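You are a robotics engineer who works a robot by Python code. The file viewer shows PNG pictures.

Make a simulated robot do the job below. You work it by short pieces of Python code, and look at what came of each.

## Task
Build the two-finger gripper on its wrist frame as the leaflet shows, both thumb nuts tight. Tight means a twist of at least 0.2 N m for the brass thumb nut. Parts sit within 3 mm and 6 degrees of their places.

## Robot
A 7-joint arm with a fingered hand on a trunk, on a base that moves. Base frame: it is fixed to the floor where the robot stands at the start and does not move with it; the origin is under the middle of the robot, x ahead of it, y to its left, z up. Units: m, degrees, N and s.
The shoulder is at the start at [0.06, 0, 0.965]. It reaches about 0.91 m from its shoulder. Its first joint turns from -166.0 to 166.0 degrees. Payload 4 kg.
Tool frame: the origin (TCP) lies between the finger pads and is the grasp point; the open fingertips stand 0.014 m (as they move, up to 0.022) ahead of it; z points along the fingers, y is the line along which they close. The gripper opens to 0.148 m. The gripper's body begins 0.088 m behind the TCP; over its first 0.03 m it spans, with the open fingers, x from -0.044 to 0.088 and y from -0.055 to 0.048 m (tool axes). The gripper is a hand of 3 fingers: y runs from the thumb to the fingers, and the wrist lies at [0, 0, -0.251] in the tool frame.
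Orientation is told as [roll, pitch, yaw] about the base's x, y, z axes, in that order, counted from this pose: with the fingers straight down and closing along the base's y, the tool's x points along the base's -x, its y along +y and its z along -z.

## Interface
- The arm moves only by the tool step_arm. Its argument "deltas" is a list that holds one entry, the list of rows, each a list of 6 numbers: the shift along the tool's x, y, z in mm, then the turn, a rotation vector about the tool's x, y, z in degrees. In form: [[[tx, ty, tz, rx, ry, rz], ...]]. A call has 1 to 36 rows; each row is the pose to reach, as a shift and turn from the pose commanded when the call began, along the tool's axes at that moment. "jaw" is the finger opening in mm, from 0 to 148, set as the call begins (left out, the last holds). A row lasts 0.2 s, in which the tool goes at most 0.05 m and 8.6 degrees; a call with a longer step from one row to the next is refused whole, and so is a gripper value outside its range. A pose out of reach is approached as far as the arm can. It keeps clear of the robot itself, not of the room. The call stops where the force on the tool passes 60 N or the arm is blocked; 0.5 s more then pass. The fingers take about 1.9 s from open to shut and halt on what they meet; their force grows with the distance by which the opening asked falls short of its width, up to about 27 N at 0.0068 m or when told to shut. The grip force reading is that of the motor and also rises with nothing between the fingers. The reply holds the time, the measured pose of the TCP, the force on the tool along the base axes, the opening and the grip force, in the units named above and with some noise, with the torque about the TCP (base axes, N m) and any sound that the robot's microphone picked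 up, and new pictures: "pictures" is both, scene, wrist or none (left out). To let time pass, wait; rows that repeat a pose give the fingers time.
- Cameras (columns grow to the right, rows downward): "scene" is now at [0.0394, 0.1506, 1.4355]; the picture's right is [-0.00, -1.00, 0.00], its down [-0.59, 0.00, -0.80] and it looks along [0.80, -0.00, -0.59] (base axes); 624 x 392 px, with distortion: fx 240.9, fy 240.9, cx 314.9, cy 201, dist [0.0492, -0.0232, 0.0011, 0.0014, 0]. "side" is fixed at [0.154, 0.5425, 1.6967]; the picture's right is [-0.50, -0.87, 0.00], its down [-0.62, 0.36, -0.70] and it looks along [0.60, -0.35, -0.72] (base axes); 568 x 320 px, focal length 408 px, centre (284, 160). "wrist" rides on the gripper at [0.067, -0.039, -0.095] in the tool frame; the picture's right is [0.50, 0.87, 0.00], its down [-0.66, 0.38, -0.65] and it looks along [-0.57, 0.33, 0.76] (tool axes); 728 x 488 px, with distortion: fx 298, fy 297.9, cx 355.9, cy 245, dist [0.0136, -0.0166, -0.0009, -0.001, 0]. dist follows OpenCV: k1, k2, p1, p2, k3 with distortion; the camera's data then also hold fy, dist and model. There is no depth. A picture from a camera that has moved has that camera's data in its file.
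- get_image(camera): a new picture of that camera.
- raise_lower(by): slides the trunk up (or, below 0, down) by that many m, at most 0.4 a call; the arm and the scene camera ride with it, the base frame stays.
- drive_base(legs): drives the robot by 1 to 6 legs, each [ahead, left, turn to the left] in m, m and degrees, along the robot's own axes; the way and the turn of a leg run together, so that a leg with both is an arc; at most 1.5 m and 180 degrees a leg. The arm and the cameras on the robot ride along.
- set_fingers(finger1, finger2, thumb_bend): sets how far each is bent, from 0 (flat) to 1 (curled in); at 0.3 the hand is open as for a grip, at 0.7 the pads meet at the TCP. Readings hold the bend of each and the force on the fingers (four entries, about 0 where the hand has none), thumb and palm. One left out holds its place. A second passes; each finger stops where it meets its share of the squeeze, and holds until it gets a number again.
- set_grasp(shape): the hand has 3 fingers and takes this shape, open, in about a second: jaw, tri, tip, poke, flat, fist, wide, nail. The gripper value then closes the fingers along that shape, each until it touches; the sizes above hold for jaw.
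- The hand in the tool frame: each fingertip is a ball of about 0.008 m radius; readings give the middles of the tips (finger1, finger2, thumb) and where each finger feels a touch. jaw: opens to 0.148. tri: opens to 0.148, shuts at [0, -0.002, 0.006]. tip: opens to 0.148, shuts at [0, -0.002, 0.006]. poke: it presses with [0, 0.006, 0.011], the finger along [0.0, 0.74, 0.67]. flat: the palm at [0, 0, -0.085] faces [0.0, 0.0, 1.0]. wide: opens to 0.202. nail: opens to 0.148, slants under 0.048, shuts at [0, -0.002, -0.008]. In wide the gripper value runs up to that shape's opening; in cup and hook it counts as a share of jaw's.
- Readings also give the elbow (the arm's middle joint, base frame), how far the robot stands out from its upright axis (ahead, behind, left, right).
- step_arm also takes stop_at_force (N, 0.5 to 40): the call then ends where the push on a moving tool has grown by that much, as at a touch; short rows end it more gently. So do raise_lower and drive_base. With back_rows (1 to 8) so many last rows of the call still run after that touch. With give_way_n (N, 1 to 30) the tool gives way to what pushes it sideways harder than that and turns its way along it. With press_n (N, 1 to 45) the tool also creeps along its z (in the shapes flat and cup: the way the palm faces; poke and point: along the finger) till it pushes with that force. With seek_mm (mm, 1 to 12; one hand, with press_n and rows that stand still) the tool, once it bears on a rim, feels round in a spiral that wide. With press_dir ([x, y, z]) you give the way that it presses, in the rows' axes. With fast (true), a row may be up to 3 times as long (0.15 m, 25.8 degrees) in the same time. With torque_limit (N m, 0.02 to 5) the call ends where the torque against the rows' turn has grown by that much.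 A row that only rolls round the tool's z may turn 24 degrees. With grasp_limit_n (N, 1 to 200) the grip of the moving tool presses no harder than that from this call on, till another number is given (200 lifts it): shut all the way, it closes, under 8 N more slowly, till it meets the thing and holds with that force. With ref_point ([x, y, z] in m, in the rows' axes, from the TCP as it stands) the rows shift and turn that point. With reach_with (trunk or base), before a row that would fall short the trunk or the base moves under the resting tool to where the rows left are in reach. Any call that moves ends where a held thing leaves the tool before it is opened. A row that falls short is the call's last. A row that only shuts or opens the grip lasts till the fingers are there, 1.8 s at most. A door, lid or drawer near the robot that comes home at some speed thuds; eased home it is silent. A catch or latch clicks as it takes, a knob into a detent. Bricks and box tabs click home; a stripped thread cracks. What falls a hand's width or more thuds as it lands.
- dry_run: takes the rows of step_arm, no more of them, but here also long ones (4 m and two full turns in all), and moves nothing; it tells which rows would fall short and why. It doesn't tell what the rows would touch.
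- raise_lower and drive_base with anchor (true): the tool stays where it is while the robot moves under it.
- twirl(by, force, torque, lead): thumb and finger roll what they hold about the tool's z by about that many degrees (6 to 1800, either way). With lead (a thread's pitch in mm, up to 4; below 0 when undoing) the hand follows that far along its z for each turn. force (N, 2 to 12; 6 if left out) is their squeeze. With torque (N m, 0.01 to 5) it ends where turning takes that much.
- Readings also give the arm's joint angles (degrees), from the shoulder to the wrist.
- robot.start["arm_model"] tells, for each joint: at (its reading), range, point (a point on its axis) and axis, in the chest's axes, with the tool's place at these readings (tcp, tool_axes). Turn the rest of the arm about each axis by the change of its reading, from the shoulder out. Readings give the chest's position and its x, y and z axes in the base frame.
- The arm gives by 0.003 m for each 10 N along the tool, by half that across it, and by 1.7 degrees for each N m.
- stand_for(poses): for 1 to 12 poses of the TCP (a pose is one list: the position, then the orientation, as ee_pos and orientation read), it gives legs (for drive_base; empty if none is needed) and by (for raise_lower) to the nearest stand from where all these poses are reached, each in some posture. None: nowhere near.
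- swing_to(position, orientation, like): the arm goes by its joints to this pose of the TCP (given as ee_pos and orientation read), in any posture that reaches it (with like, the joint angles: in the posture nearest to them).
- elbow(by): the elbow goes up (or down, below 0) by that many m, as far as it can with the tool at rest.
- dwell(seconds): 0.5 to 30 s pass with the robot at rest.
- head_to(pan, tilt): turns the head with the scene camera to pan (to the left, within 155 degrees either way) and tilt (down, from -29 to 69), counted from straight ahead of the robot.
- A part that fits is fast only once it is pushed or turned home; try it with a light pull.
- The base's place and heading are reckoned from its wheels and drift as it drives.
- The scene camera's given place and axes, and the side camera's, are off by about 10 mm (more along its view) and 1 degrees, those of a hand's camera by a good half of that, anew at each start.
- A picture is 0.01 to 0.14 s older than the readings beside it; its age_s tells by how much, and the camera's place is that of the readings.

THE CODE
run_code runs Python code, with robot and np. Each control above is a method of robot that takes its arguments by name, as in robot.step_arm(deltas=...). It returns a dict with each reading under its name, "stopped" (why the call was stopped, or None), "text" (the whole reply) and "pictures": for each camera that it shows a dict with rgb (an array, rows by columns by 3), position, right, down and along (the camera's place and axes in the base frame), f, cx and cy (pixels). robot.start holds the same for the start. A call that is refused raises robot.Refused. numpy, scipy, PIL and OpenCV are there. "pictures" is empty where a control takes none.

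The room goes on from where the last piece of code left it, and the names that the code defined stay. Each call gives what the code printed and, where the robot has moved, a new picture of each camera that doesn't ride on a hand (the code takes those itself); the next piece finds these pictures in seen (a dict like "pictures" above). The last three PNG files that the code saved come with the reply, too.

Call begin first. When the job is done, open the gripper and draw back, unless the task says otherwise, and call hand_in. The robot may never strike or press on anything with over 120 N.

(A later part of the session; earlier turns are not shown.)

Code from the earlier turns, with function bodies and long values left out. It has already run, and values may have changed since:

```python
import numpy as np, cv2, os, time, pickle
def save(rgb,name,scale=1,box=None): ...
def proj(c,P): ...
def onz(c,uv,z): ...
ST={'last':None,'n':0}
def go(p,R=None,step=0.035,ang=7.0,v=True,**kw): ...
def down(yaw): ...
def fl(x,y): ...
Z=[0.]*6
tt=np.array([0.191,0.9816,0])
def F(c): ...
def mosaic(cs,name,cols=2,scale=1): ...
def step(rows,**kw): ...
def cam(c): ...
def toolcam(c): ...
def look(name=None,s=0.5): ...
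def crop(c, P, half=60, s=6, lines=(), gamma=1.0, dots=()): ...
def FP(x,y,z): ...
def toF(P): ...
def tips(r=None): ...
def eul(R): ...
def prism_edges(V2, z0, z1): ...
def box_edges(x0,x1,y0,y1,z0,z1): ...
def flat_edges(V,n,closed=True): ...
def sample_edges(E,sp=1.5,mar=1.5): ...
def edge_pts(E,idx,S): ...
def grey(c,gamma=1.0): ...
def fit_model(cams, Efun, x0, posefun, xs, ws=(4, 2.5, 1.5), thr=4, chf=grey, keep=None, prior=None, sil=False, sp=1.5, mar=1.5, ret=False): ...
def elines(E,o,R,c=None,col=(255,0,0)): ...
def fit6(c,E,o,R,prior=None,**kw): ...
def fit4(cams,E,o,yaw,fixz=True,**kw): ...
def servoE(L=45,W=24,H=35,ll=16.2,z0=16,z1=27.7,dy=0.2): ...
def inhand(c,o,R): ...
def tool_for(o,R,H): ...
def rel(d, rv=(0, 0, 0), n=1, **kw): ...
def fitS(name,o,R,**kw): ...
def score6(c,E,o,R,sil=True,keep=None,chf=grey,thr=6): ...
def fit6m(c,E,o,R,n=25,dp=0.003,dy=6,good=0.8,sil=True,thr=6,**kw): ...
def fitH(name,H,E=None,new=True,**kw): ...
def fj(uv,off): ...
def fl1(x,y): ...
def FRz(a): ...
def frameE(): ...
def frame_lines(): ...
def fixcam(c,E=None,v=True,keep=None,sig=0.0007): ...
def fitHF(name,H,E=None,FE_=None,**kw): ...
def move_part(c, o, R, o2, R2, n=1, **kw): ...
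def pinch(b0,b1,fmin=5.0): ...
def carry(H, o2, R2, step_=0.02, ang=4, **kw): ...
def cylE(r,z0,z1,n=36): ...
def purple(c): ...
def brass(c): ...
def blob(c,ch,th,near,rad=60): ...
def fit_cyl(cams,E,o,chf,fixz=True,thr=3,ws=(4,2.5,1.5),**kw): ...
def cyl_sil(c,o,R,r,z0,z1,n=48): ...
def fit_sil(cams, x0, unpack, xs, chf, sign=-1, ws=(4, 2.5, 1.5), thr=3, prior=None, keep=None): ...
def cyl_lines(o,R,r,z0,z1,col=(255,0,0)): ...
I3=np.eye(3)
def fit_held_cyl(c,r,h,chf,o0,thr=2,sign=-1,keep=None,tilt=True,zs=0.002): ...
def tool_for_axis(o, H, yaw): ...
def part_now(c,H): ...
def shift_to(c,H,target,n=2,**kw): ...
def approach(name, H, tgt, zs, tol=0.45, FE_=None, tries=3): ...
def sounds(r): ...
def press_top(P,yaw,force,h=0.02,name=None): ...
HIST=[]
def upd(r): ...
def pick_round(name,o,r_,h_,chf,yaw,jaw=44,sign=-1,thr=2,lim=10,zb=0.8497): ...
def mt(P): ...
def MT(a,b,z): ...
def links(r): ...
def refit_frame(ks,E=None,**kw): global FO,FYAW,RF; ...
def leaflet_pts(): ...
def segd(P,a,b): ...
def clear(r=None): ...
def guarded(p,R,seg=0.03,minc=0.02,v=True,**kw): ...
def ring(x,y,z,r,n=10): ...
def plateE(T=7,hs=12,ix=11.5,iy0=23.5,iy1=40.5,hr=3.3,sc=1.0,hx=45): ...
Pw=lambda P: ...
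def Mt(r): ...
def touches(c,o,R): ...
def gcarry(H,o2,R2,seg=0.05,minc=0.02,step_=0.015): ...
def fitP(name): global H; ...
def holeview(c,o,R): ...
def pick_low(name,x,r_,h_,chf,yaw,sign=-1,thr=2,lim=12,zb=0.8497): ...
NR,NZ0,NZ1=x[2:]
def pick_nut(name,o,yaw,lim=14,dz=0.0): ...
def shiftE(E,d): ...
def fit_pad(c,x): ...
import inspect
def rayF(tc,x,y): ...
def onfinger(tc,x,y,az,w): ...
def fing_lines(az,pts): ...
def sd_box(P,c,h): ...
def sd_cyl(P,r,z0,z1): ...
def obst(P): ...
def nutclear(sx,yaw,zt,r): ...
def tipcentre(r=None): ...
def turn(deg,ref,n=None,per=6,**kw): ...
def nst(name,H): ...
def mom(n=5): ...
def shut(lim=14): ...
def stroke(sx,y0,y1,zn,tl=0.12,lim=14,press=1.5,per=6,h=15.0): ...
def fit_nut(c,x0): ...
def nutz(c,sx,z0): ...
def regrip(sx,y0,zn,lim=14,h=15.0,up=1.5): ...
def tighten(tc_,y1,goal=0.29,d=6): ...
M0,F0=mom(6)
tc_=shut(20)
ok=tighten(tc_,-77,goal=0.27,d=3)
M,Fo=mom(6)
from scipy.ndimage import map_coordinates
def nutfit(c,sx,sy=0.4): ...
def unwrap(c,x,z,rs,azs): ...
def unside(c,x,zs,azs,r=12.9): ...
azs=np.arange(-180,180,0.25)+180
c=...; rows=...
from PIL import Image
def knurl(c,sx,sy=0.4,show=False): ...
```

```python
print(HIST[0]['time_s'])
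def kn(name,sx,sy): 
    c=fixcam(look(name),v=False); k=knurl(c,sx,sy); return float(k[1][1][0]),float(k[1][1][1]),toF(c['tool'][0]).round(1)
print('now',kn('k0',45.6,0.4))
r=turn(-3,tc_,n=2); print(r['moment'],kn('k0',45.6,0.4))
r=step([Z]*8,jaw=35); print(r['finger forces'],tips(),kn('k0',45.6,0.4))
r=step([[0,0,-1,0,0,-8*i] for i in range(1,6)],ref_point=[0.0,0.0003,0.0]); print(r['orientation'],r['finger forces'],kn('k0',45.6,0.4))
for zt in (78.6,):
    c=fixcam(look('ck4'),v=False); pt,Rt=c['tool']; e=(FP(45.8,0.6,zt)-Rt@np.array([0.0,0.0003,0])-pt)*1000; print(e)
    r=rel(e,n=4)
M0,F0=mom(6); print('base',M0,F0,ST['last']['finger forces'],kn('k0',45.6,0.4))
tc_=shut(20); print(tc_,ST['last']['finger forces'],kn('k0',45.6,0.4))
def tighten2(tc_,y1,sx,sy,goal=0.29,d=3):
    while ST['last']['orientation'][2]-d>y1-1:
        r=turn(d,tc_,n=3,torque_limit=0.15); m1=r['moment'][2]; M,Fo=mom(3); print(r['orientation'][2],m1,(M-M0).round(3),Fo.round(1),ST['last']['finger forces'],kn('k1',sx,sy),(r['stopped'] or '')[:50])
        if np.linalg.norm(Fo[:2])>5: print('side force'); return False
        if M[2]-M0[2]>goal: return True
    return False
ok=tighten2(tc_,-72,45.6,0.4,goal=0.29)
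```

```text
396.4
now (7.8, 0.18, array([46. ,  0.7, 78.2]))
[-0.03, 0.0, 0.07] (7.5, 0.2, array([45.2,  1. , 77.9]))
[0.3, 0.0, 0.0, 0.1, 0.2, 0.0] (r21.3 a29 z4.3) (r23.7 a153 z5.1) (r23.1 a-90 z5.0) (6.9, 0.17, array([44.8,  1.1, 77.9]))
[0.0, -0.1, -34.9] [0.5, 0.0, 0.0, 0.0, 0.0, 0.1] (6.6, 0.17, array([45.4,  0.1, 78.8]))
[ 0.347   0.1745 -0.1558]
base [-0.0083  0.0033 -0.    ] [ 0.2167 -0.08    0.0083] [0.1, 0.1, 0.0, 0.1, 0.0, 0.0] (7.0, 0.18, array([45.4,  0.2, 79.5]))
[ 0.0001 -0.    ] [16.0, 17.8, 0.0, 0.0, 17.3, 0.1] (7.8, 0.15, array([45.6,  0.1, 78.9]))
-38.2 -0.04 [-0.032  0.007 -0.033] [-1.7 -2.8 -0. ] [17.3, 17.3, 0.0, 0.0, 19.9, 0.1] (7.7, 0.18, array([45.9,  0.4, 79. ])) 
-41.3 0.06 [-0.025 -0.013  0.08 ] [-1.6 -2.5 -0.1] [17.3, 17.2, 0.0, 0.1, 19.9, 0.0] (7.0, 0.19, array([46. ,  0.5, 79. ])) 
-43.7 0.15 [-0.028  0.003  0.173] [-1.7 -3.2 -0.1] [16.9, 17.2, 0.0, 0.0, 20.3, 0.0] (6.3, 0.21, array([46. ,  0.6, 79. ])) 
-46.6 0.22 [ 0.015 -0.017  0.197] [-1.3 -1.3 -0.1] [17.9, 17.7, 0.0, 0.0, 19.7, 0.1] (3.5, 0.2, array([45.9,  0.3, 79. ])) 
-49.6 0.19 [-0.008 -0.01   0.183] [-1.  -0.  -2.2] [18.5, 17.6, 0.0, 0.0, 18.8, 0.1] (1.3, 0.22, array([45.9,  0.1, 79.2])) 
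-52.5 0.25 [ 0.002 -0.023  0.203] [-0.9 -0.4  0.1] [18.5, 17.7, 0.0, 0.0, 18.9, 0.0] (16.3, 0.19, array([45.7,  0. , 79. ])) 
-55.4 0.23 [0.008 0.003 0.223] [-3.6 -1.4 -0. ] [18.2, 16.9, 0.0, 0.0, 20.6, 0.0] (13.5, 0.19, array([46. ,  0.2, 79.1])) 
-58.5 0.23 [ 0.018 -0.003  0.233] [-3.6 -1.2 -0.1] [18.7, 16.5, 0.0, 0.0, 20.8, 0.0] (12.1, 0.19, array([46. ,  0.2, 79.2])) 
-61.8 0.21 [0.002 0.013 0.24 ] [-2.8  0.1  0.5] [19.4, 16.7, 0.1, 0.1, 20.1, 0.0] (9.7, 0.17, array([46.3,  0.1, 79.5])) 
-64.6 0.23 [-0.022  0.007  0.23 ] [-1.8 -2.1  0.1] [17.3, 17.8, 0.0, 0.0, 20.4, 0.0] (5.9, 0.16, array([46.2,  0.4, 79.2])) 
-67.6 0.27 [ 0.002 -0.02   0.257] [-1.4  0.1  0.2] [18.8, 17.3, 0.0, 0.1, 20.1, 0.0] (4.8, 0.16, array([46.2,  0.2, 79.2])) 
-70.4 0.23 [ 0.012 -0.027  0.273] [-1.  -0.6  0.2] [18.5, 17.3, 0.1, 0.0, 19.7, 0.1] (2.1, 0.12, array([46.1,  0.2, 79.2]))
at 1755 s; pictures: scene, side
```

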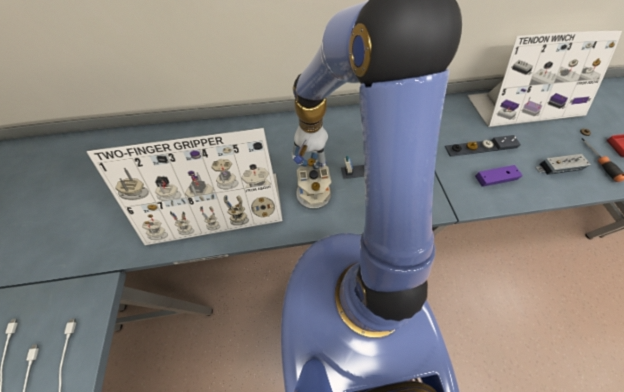

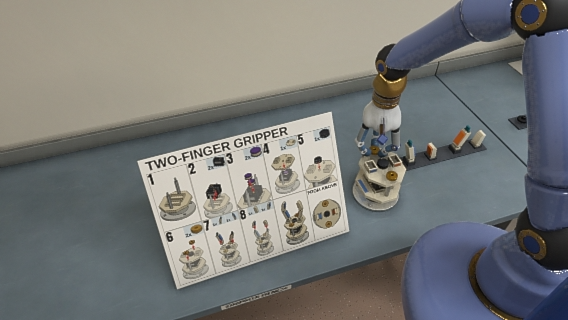

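```python
def release_back(sx,sy,y0,zt=78.6):
    r=turn(-3,tc_,n=2)
    r=step([Z]*8,jaw=35)
    if max(r['finger forces'])>0.6: r=step([Z]*6,jaw=38)
    print(r['finger forces'],kn('k0',sx,sy))
    d=ST['last']['orientation'][2]-y0; n=int(np.ceil(abs(d)/8))
    r=step([[0,0,-1,0,0,d*i/n] for i in range(1,n+1)],ref_point=[0.0,0.0003,0.0]); print(r['orientation'],r['finger forces'])
    c=fixcam(look('ck4'),v=False); pt,Rt=c['tool']; e=(FP(sx,sy,zt)-Rt@np.array([0.0,0.0003,0])-pt)*1000; print(e)
    r=rel(e,n=4)
release_back(45.9,0.4,-38,78.4)
M0,F0=mom(6); print('base',M0,F0,ST['last']['finger forces'],kn('k0',45.6,0.4))
tc_=shut(20); print(tc_,ST['last']['finger forces'],kn('k0',45.6,0.4))
ok=tighten2(tc_,-72,45.6,0.4,goal=0.315)
M,Fo=mom(6); print((M-M0).round(3),Fo.round(2))
```

```text
[0.1, 0.0, 0.0, 0.0, 0.0, 0.1] (2.2, 0.17, array([46.1,  0.3, 80.2]))
[0.0, -0.4, -37.8] [0.1, 0.0, 0.0, 0.0, 0.0, 0.0]
[-0.8555 -0.2008 -3.1186]
base [0.0767 0.0567 0.0117] [-0.43  -0.015  3.465] [3.1, 0.1, 0.1, 0.1, 0.2, 0.0] (2.3, 0.18, array([45.5,  0.2, 78.6]))
[-0.0001  0.0016] [20.3, 17.7, 0.0, 0.0, 16.7, 0.1] (2.4, 0.12, array([45.3,  0.1, 77.9]))
-40.6 0.12 [-0.053 -0.02   0.075] [0.8 3.  3.4] [22.8, 18.5, 0.0, 0.0, 17.7, 0.1] (2.2, 0.13, array([45.3, -0.1, 77.9])) 
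-43.7 0.24 [-0.04  -0.013  0.232] [0.5 1.9 3.4] [23.1, 19.2, 0.0, 0.0, 18.4, 0.0] (2.4, 0.15, array([45.3,  0. , 77.8])) 
-46.5 0.3 [-0.05  -0.053  0.322] [ 0.1 -0.6  0.6] [20.0, 20.2, 0.0, 0.0, 19.2, 0.0] (17.5, 0.19, array([45.2,  0.3, 77.9])) 
[-0.058 -0.058  0.305] [-0.38 -0.25  0.43]
at 1780 s; pictures: scene, side
```

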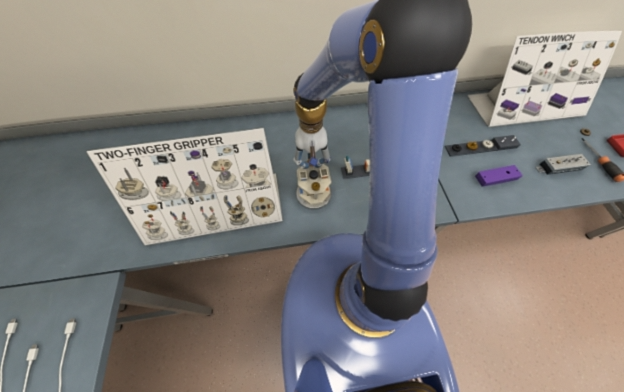

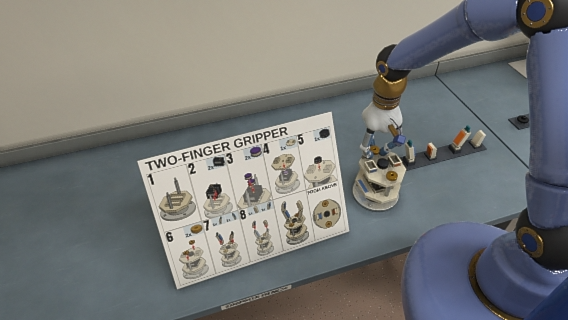

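```python
ok=tighten2(tc_,-53,45.6,0.4,goal=0.34)
r=turn(-3,tc_,n=2); print(r['moment'],kn('k0',45.6,0.4))
r=step([Z]*8,jaw=37); print(r['finger forces'],kn('k0',45.6,0.4))
r=rel([0,0,30],n=5); print(r['stopped'],kn('k0',45.6,0.4))
r=step([Z]*3,jaw=35)
go(FP(-44.4,-0.9,110),down(42),v=False); 
c=fixcam(look('ck7')); print(toF(nutfit(c,-44.4,-0.9)),knurl(c,-44.4,-0.9))
for k in ['tB','st']: print(k,knurl(fixcam(cam(k),v=False),-44.4,-0.9))
save(F(c),'b.png')
```

```text
-49.1 0.32 [-0.037 -0.067  0.322] [0.5 2.3 1.3] [22.1, 20.7, 0.1, 0.1, 18.4, 0.1] (15.8, 0.2, array([45.2,  0.1, 77.8])) 
-52.5 0.32 [-0.02  -0.07   0.322] [0.7 2.2 0.8] [22.4, 20.7, 0.0, 0.0, 18.2, 0.0] (13.2, 0.2, array([45.1,  0.1, 77.9])) 
[0.09, -0.03, 0.26] (13.0, 0.18, array([45. ,  0.2, 77.8]))
[4.1, 0.0, 0.0, 0.0, 1.3, 0.0] (13.0, 0.15, array([44.9, -0. , 78.9]))
None (13.4, 0.17, array([ 45.3,  -0.8, 108.2]))
  fixcam [-0.21 -0.59  0.08] 244 0.102
[-44.3063  -0.6825  67.6818] (np.float64(1.4), [(np.float64(2.7), np.float64(0.05), 143), (np.float64(0.3), np.float64(0.09), 73)])
tB (np.float64(9.1), [(np.float64(11.7), np.float64(0.02), 110), (np.float64(8.7), np.float64(0.12), 73)])
st (np.float64(8.6), [(np.float64(8.5), np.float64(0.03), 143), (np.float64(8.7), np.float64(0.09), 73)])
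at 1797 s; pictures: scene, side, b.png
```

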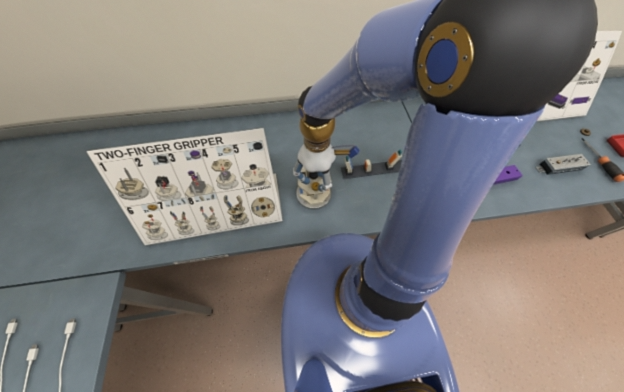

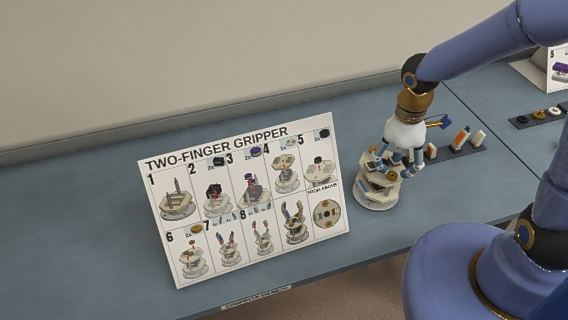

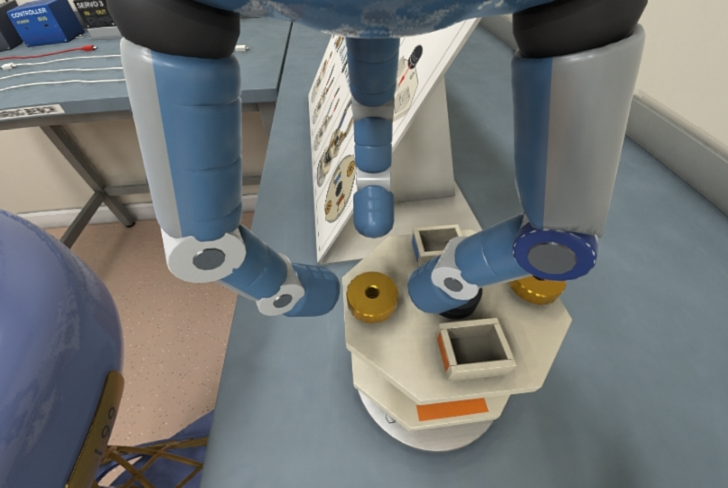

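```python
r=step([[0,0,0,0,0,3]]*2); print(r['orientation'])
for zt in (88,81,78.8):
    c=fixcam(look('ck4'),v=False); pt,Rt=c['tool']; e=(FP(-44.35,-0.8,zt)-Rt@np.array([0.0,0.0003,0])-pt)*1000; print(toF(pt).round(2),ST['last']['mean force'],ST['last']['finger forces'])
    r=rel(e,n=4)
M0,F0=mom(6); print('base',M0,F0,ST['last']['finger forces'],kn('k0',-44.4,-0.8))
if kn('k0',-44.4,-0.8)[2][2]<79.6:
    tc_=shut(20); print(tc_,ST['last']['finger forces'],kn('k0',-44.4,-0.8))
    ok=tighten2(tc_,12,-44.4,-0.8,goal=0.30)
```

```text
[-0.2, -0.1, 39.2]
[-43.35  -0.58 109.34] [-0.2, 0.02, -0.07] [0.1, 0.1, 0.0, 0.1, 0.0, 0.0]
[-44.4   -1.49  88.99] [0.0, -0.07, 0.2] [0.0, 0.0, 0.1, 0.0, 0.1, 0.0]
[-44.04  -1.41  80.77] [-0.39, 0.06, 0.31] [0.0, 0.1, 0.0, 0.0, 0.0, 0.0]
base [0.0083 0.0067 0.005 ] [-0.1067  0.05   -0.0183] [0.0, 0.1, 0.0, 0.1, 0.0, 0.0] (0.8, 0.1, array([-43.8,  -0.3,  78.8]))
[-0.0002  0.0001] [17.9, 18.2, 0.0, 0.0, 17.5, 0.0] (0.3, 0.14, array([-43.9,  -0.1,  78.3]))
36.3 0.01 [0.002 0.01  0.025] [0.9 2.5 0. ] [18.4, 19.7, 0.0, 0.0, 17.1, 0.0] (17.6, 0.09, array([-43.8,  -0.2,  78.1])) 
33.0 0.17 [-0.008 -0.03   0.145] [ 2.2 -0.5  0.6] [18.2, 18.5, 0.1, 0.0, 19.5, 0.0] (17.0, 0.04, array([-44. ,   0.2,  78.1])) 
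30.5 0.28 [ 0.038 -0.01   0.248] [1.2 2.9 0.3] [18.9, 21.6, 0.0, 0.0, 17.2, 0.1] (17.6, 0.04, array([-43.8,  -0.1,  78.2])) 
27.4 0.26 [ 0.015 -0.003  0.285] [0.  1.6 0.1] [18.3, 21.1, 0.0, 0.0, 18.5, 0.0] (13.1, 0.07, array([-44. ,  -0.1,  78.3])) 
24.7 0.29 [ 0.018 -0.007  0.272] [0.9 2.4 0.2] [18.4, 20.2, 0.1, 0.0, 18.8, 0.0] (12.4, 0.08, array([-44. ,  -0.1,  78.3])) 
21.7 0.3 [ 0.042 -0.017  0.308] [0.7 3.2 0.8] [19.5, 21.1, 0.1, 0.0, 19.1, 0.0] (12.7, 0.1, array([-43.8,  -0.1,  78.3]))
at 1825 s; pictures: scene, side
```

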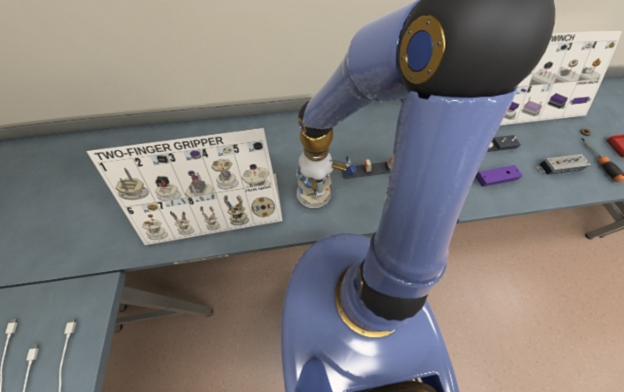

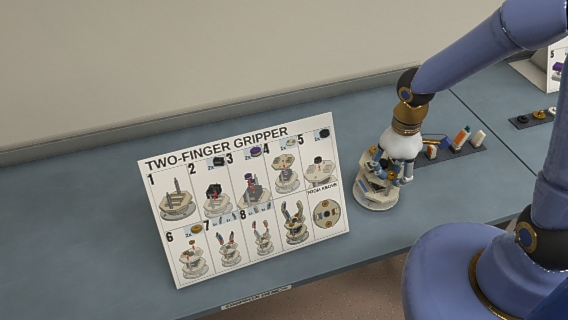

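```python
ok=tighten2(tc_,15,-44.4,-0.8,goal=0.335)
r=turn(-3,tc_,n=2); print(r['moment'],kn('k0',-44.4,-0.8))
r=step([Z]*8,jaw=37); print(r['finger forces'],kn('k0',-44.4,-0.8))
r=rel([0,0,35],n=5); print(r['stopped'],kn('k0',-44.4,-0.8))
# views of the rack
r=step([Z]*3,jaw=90)
go(MT(0.56,0.03,1.05),down(-42)); c=look('rk0'); save(F(c),'b.png')
```

```text
18.6 0.38 [0.028 0.007 0.382] [0.7 2.3 1. ] [19.3, 20.8, 0.1, 0.0, 20.2, 0.0] (9.8, 0.11, array([-43.9,  -0.1,  78.4])) 
[0.04, -0.04, 0.34] (9.1, 0.1, array([-44. ,  -0.3,  78.3]))
[0.0, 0.0, 0.1, 0.1, 0.4, 0.1] (10.0, 0.12, array([-44. ,  -1.2,  78.6]))
None (9.7, 0.11, array([-43.9,  -0.1, 114.1]))
go time_s=1837.9 ee_pos=[0.557, -0.0788, 1.0501] orientation=[0.0, 0.1, -42.0] ft_force=[0.5, -0.1, -0.1] moment=[-0.02, 0.01, 0.04] grip_width=0.0892 grip_force=0.1 stopped=None
at 1838 s; pictures: scene, side, b.png
```

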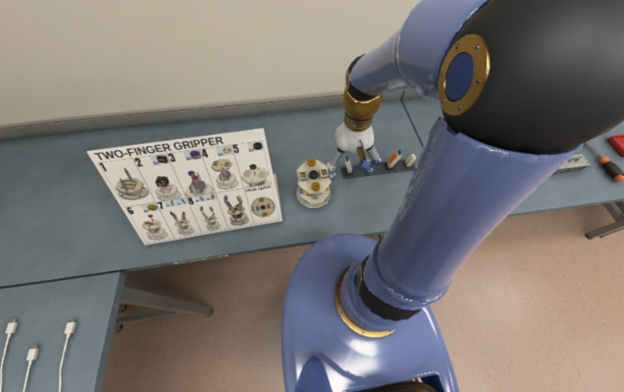

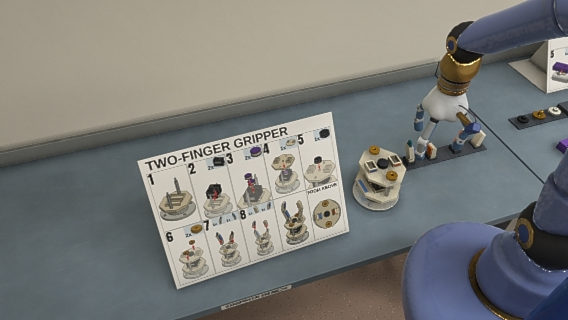

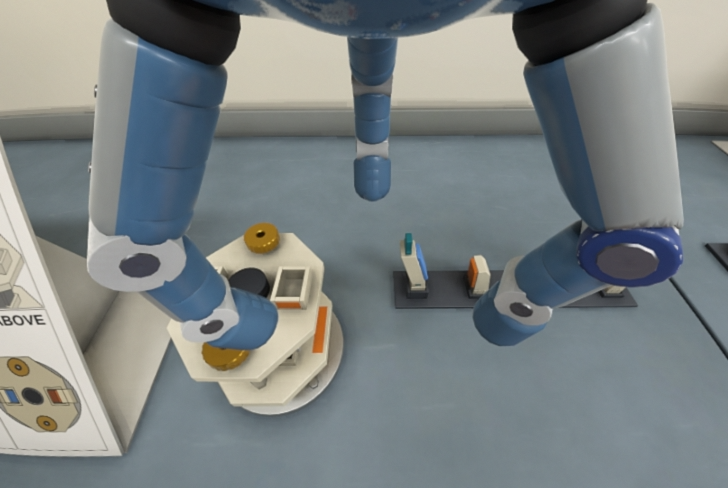

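```python
r=step([Z]*4,jaw=148)
BL=np.array([0.664,-0.133,0.90])
print(mt(BL))
views=[('bl1',MT(0.62,0.0,0.99),-42),('bl2',MT(0.66,-0.05,0.99),48),('bl3',MT(0.66,0.03,0.99),-110)]
ims=[]
for k,p,y in views:
    guarded(p,down(y),seg=0.06,v=False); c=look(k); ims.append(crop(c,BL,(72,72),5,[],0.9)[0]); print(k,ST['last']['ee_pos'],clear())
mosaic(ims[:2],'a.png'); mosaic(ims[2:],'b.png'); save(F(cam('bl1')),'c.png')
```

```text
[ 0.6772 -0.0037  0.9   ]
bl1 [0.6093, -0.1192, 0.989] (np.float64(0.15587795068115243), 'f0')
bl2 [0.6376, -0.1753, 0.9885] (np.float64(0.20485386122377092), 'f1')
bl3 [0.6536, -0.0974, 0.9884] (np.float64(0.10625413144048457), 'cam')
at 1860 s; pictures: scene, side, a.png, b.png, c.png
```

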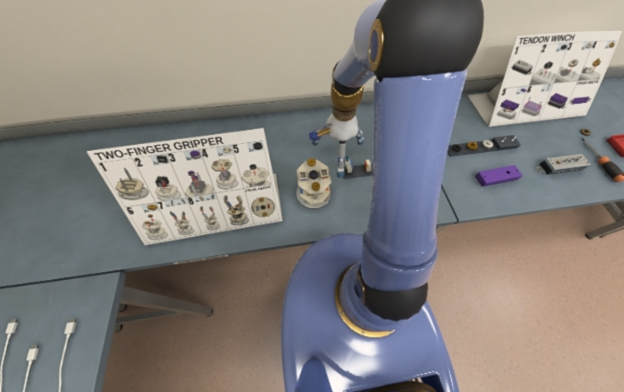

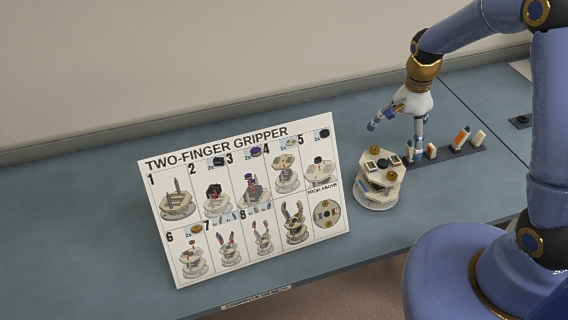

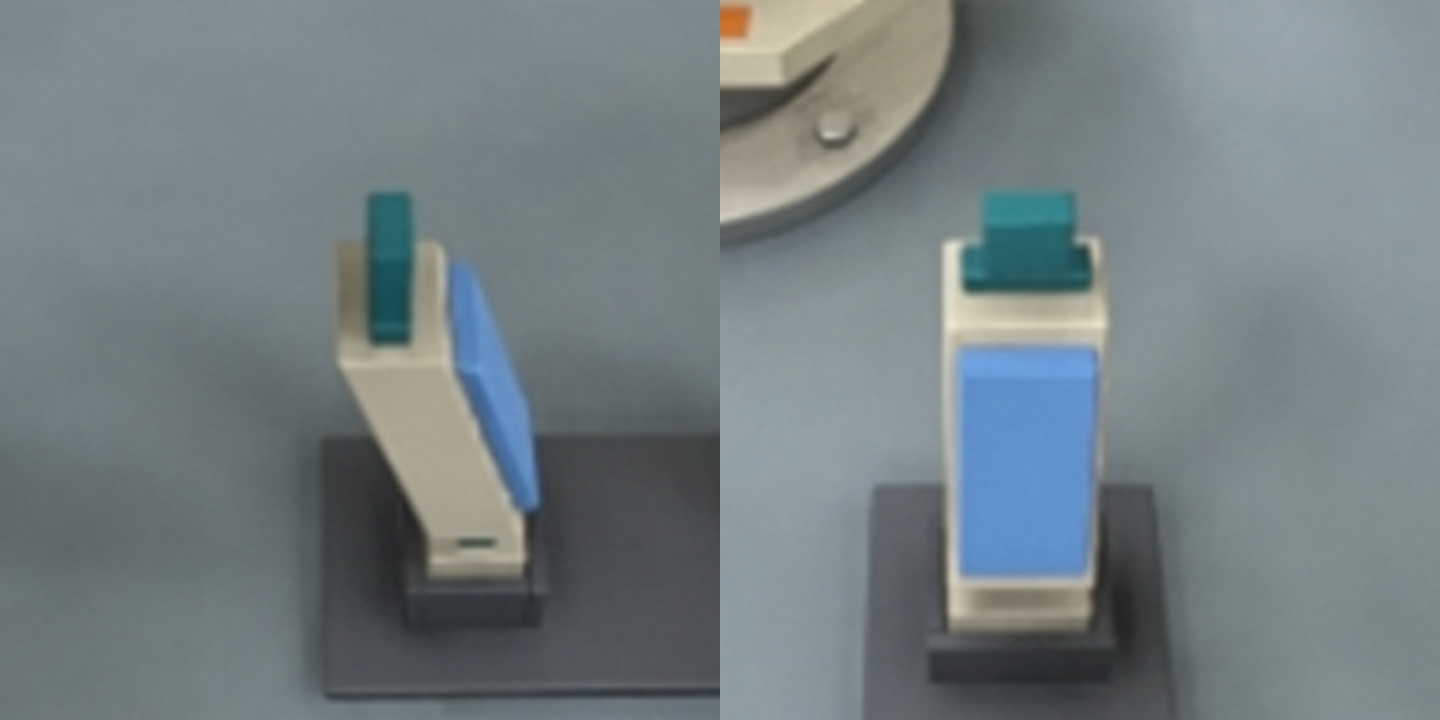

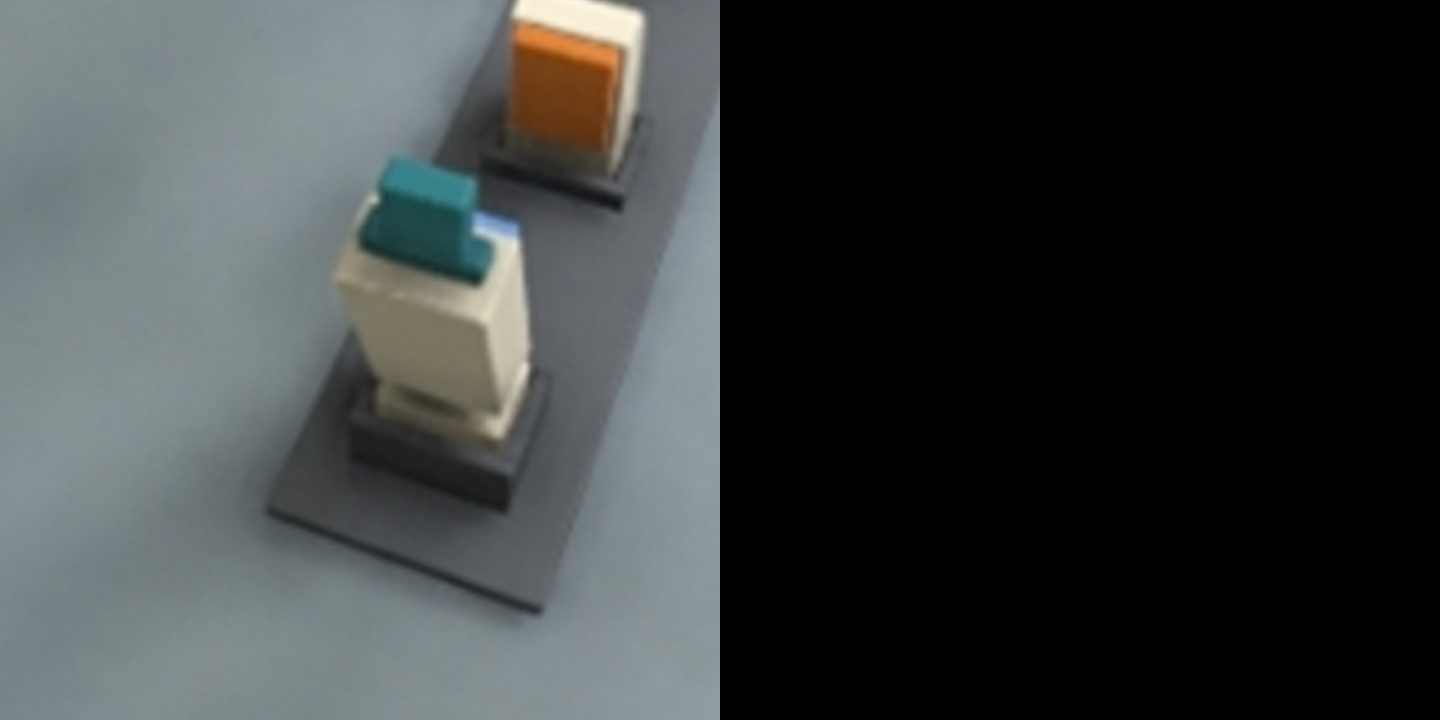

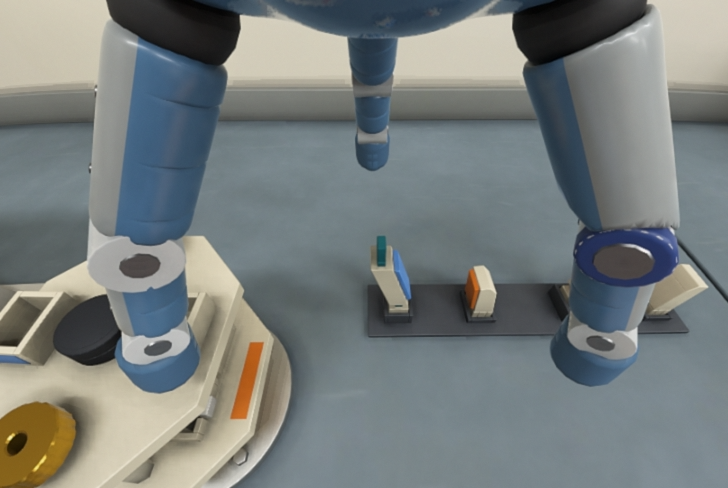

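```python
guarded(MT(0.56,-0.04,1.0),down(-42),seg=0.06,v=False)
ims=[]
for k,p in [('sv1',MT(0.55,-0.035,0.91)),('sv2',MT(0.55,-0.11,0.91)),('sv3',MT(0.55,-0.185,0.91))]:
    guarded(p,down(-42),seg=0.06,v=False); c=look(k); print(k,ST['last']['ee_pos'],ST['last']['joint angles'])
save(F(cam('sv1')),'a.png'); save(F(cam('sv2')),'b.png'); save(F(cam('sv3')),'c.png')
```

```text
sv1 [0.5312, -0.1385, 0.9092] [20.1, 24.1, 5.6, 134.1, -6.1, 22.2, -68.1]
sv2 [0.5181, -0.2132, 0.9089] [31.8, 26.7, 5.8, 128.5, -6.8, 25.2, -79.2]
sv3 [0.5066, -0.2873, 0.9087] [42.7, 31.1, 6.9, 119.8, -6.6, 29.4, -89.9]
at 1873 s; pictures: scene, side, a.png, b.png, c.png
```

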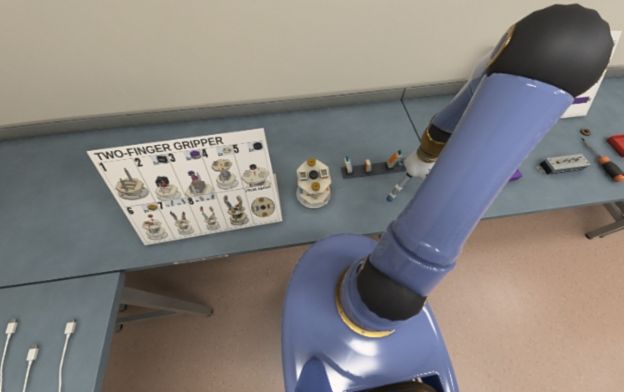

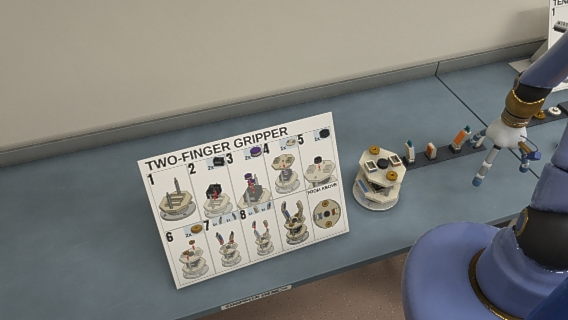

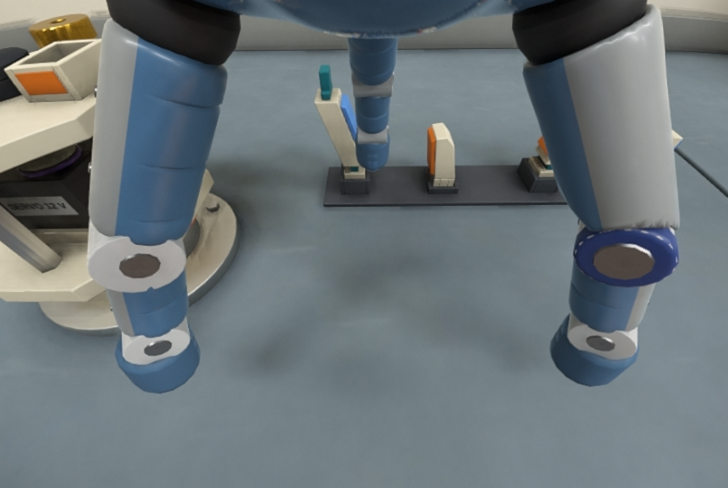

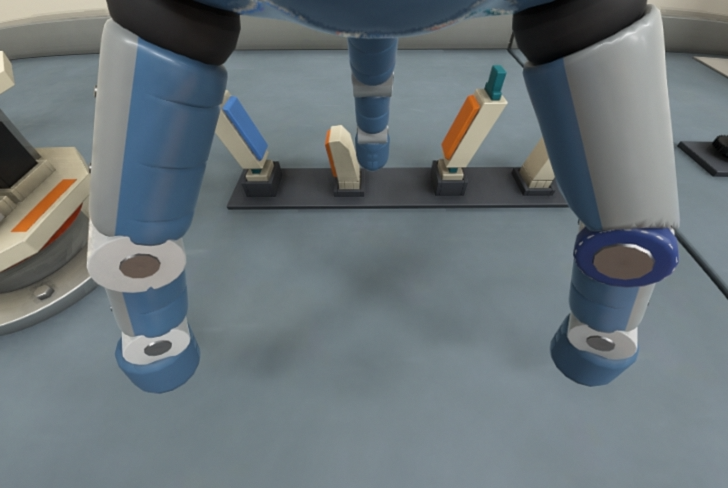

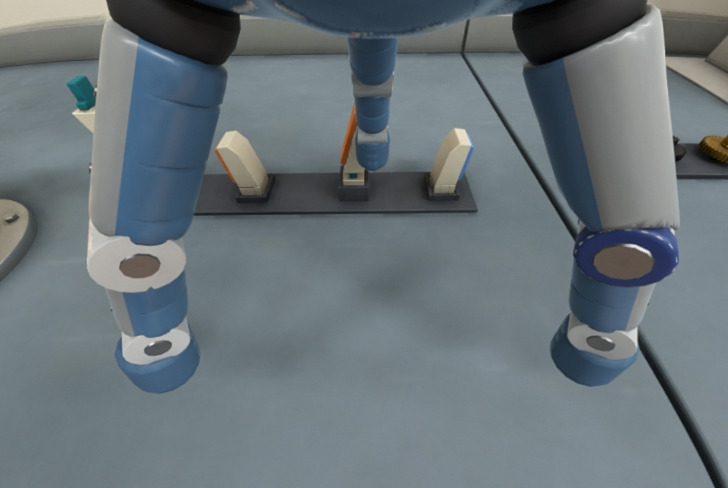

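```python
from PIL import ImageDraw
def elev(c,O,ex,ey,w,h,s=7,grid=10,gamma=0.9,lines=None):
    # picture on the plane through O with axes ex (right), ey (up); w,h in mm; O at bottom centre
    xs=(np.arange(int(w*s))+0.5)/s-w/2; ys=h-(np.arange(int(h*s))+0.5)/s
    X,Y=np.meshgrid(xs,ys); P=O+(X.reshape(-1,1)*ex+Y.reshape(-1,1)*ey)/1000
    u=proj(c,P); im=c['rgb'].astype(float)
    a=np.stack([map_coordinates(im[...,k],[u[:,1],u[:,0]],order=3) for k in range(3)],-1).reshape(len(ys),len(xs),3)
    a=255*(np.clip(a,0,255)/255)**gamma; I=Image.fromarray(a.astype(np.uint8)); d=ImageDraw.Draw(I)
    if grid:
        for gx in range(-int(w/2/grid)*grid,int(w/2)+1,grid):
            for gy in range(0,int(h)+1,grid):
                x,y=(gx+w/2)*s,(h-gy)*s; d.line([x-3,y,x+3,y],fill=(255,0,0)); d.line([x,y-3,x,y+3],fill=(255,0,0))
            d.text(((gx+w/2)*s+2,2),str(gx),fill=(255,255,0))
        for gy in range(0,int(h)+1,grid): d.text((2,(h-gy)*s-11),str(gy),fill=(255,255,0))
    return I
def hcat(Is,name):
    W=sum(i.width for i in Is); Hh=max(i.height for i in Is); o=Image.new('RGB',(W,Hh)); x=0
    for i in Is: o.paste(i,(x,0)); x+=i.width
    o.save(name)
# rack corners on the bench
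for k,pts in [('sv1',[(324,206)]),('sv2',[(226,208)]),('sv3',[(478,211.5)]),('bl1',[(369,336),(690,333)])]:
    print(k,[mt(np.ravel(onz(cam(k),np.array(fl(2*x,2*y)),0.850))).round(4) for x,y in pts])
up=np.array([0,0,1.])
hcat([elev(cam('sv1'),MT(0.667,0.0,0.85),-tt,up,66,110),elev(cam('sv2'),MT(0.667,0.0,0.85),-tt,up,66,110),elev(cam('bl1'),MT(0.667,0.0,0.85),-tt,up,66,110)],'a.png')
hcat([elev(cam('sv2'),MT(0.667,-0.175,0.85),-tt,up,66,110),elev(cam('sv1'),MT(0.667,-0.088,0.85),-tt,up,66,110),elev(cam('sv3'),MT(0.667,-0.245,0.85),-tt,up,66,110)],'b.png')
```

```text
sv1 [array([0.645 , 0.0025, 0.85  ])]
sv2 [array([0.6448, 0.0039, 0.85  ])]
sv3 [array([ 0.6393, -0.2671,  0.85  ])]
bl1 [array([0.6455, 0.0016, 0.85  ]), array([ 0.6406, -0.2703,  0.85  ])]
at 1873 s; pictures: a.png, b.png
```

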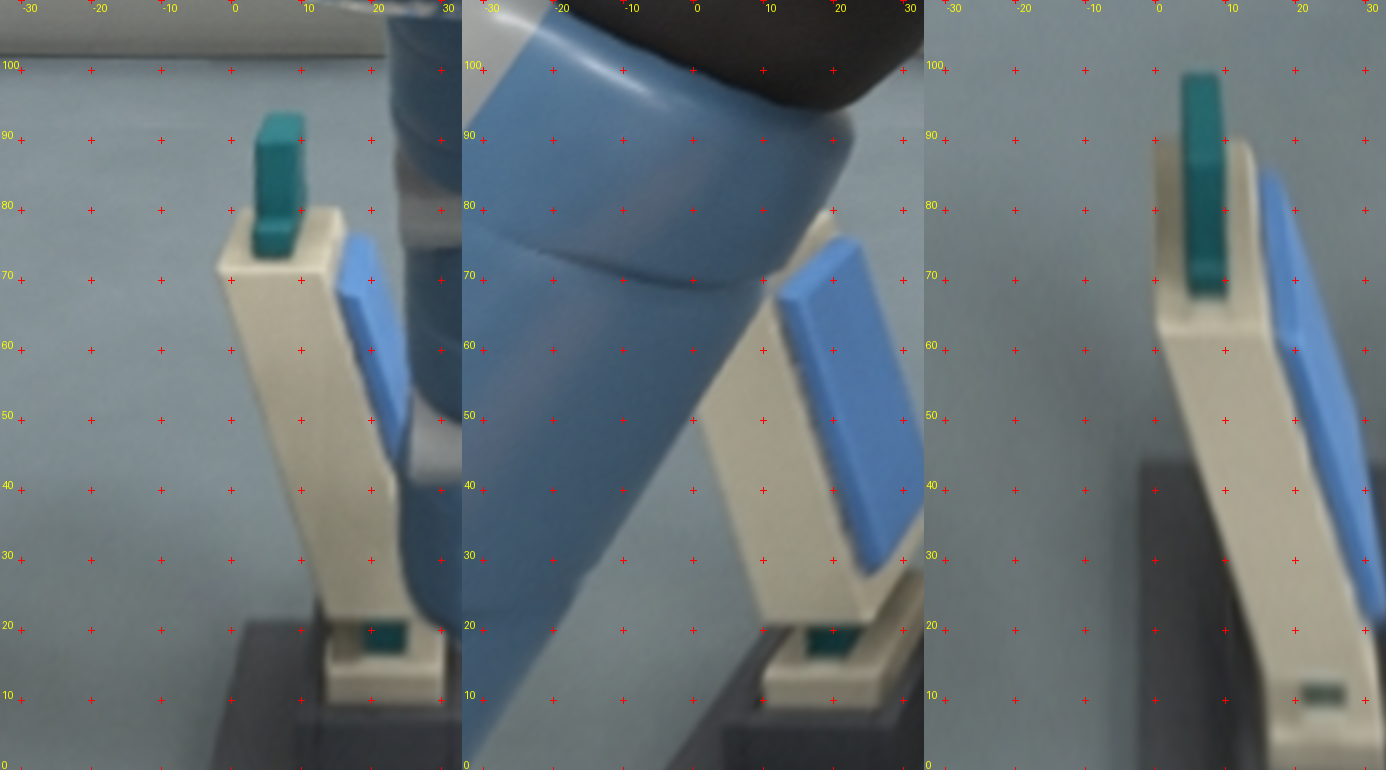

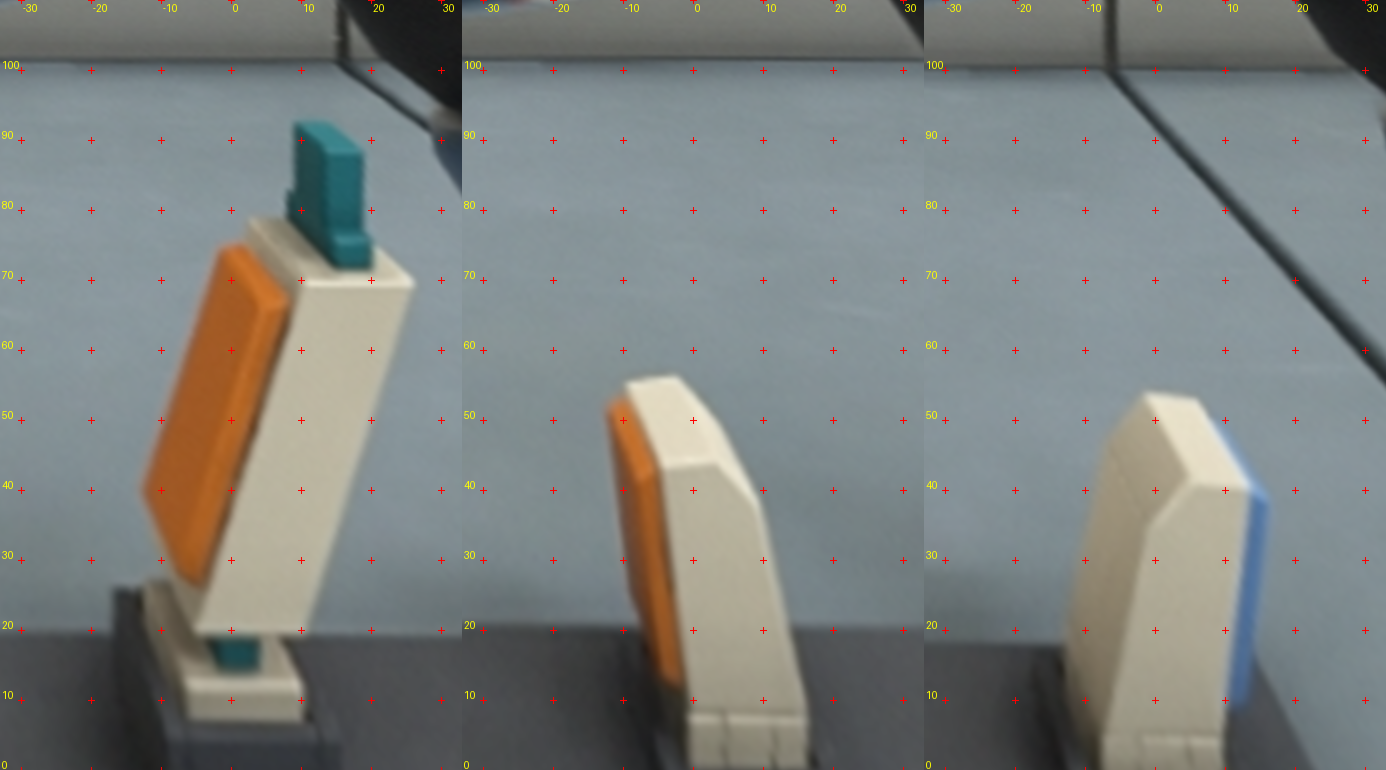

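```python
import glob,re
src={f:open(f).read() for f in sorted(glob.glob('lib*.py'))}
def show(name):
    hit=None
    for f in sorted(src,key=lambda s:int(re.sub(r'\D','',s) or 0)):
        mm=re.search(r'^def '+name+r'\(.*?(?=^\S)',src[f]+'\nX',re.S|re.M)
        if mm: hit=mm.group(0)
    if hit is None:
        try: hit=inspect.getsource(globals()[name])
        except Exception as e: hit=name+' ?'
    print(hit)
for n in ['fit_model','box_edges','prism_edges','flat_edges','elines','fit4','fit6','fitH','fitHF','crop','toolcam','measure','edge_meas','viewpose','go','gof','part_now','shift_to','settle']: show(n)
```

```text
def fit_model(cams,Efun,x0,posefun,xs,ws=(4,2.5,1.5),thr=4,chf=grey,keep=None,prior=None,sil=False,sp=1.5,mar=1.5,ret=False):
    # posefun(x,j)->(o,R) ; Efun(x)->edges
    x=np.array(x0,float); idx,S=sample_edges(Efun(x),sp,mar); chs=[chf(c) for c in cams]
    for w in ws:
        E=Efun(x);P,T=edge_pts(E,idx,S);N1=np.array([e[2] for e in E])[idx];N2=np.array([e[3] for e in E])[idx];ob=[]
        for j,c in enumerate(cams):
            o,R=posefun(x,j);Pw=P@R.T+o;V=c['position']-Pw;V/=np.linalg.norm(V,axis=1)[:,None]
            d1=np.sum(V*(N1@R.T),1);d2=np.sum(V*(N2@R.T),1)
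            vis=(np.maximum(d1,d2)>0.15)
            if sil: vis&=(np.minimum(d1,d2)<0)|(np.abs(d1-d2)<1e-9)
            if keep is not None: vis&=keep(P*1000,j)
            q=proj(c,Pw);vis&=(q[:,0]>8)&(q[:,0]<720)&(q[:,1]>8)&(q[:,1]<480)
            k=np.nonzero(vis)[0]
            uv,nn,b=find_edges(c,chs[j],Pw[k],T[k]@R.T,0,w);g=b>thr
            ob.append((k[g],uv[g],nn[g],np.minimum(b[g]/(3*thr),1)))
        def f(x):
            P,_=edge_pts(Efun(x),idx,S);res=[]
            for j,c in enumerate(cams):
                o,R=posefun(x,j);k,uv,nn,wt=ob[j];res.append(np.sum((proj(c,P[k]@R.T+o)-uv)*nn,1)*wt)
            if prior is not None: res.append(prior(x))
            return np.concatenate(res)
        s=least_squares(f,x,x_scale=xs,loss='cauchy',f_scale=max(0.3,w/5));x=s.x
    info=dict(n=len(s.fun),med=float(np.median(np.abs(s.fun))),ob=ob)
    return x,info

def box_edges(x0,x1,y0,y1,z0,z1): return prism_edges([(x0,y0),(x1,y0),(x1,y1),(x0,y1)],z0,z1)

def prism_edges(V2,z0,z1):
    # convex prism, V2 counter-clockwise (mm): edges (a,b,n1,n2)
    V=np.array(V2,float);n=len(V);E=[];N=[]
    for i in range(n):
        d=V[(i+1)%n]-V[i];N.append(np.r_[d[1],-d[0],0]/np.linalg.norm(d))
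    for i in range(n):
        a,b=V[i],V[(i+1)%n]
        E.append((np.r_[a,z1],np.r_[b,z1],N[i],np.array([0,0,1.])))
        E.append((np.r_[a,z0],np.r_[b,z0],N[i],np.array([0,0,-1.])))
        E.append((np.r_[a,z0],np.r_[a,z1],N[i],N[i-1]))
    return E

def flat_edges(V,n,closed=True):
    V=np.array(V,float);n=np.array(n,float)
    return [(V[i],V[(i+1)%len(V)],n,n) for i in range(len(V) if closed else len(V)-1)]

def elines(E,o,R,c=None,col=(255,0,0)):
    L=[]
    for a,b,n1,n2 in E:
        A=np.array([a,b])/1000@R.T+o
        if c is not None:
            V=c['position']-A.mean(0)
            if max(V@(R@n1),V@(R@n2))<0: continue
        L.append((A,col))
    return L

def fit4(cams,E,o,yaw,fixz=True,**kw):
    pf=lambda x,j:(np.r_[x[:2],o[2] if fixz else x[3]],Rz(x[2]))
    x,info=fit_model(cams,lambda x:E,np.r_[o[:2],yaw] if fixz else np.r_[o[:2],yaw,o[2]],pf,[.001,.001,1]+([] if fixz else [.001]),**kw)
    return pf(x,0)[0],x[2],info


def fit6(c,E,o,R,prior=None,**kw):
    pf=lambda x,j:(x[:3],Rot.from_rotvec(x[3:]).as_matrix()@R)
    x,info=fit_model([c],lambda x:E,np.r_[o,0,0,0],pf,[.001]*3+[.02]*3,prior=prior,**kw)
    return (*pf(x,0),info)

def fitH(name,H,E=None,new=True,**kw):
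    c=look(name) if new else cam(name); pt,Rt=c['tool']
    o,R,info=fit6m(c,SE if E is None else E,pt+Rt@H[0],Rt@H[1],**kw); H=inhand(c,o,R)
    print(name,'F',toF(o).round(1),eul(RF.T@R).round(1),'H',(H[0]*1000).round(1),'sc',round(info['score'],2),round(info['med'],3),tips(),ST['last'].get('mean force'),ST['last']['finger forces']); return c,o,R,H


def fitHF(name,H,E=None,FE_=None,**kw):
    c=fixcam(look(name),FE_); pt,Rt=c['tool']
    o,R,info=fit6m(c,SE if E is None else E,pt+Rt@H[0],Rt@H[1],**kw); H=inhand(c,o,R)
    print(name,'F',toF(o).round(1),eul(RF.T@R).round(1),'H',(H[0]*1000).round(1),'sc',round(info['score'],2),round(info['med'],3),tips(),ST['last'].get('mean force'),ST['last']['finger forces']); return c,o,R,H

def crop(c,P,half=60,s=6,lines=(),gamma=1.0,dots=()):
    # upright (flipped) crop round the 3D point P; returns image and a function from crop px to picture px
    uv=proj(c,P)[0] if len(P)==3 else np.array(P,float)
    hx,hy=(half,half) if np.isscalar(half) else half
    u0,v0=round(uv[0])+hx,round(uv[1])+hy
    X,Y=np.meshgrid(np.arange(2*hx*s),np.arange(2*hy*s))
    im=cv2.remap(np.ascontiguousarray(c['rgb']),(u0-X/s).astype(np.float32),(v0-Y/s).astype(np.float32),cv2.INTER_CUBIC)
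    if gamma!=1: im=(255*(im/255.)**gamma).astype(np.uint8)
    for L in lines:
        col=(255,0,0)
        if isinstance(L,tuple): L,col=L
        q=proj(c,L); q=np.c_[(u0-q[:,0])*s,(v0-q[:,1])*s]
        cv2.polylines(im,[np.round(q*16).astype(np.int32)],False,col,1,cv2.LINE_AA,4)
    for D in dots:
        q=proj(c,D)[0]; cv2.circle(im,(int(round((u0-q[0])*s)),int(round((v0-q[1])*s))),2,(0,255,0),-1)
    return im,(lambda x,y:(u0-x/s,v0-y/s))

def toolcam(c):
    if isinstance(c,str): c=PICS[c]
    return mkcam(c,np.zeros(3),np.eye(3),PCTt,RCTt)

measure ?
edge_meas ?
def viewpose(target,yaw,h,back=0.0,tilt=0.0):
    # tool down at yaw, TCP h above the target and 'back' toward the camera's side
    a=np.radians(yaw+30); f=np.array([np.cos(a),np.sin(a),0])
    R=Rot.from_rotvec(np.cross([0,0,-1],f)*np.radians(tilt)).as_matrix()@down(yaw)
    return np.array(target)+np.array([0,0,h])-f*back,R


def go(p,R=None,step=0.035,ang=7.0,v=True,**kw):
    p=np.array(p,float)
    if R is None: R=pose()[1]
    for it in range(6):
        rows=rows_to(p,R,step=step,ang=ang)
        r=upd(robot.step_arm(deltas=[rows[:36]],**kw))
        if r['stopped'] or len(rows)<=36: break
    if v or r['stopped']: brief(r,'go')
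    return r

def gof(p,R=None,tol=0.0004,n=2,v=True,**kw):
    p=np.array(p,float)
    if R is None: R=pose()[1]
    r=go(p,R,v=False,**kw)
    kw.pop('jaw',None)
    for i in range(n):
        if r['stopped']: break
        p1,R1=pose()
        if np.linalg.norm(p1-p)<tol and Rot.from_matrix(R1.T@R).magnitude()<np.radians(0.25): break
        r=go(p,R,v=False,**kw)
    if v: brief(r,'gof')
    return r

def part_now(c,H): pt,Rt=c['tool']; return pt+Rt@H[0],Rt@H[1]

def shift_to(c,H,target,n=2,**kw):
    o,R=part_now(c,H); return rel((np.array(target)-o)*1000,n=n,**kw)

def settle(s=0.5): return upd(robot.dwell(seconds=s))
at 1873 s; pictures: none, as the robot has not moved
```

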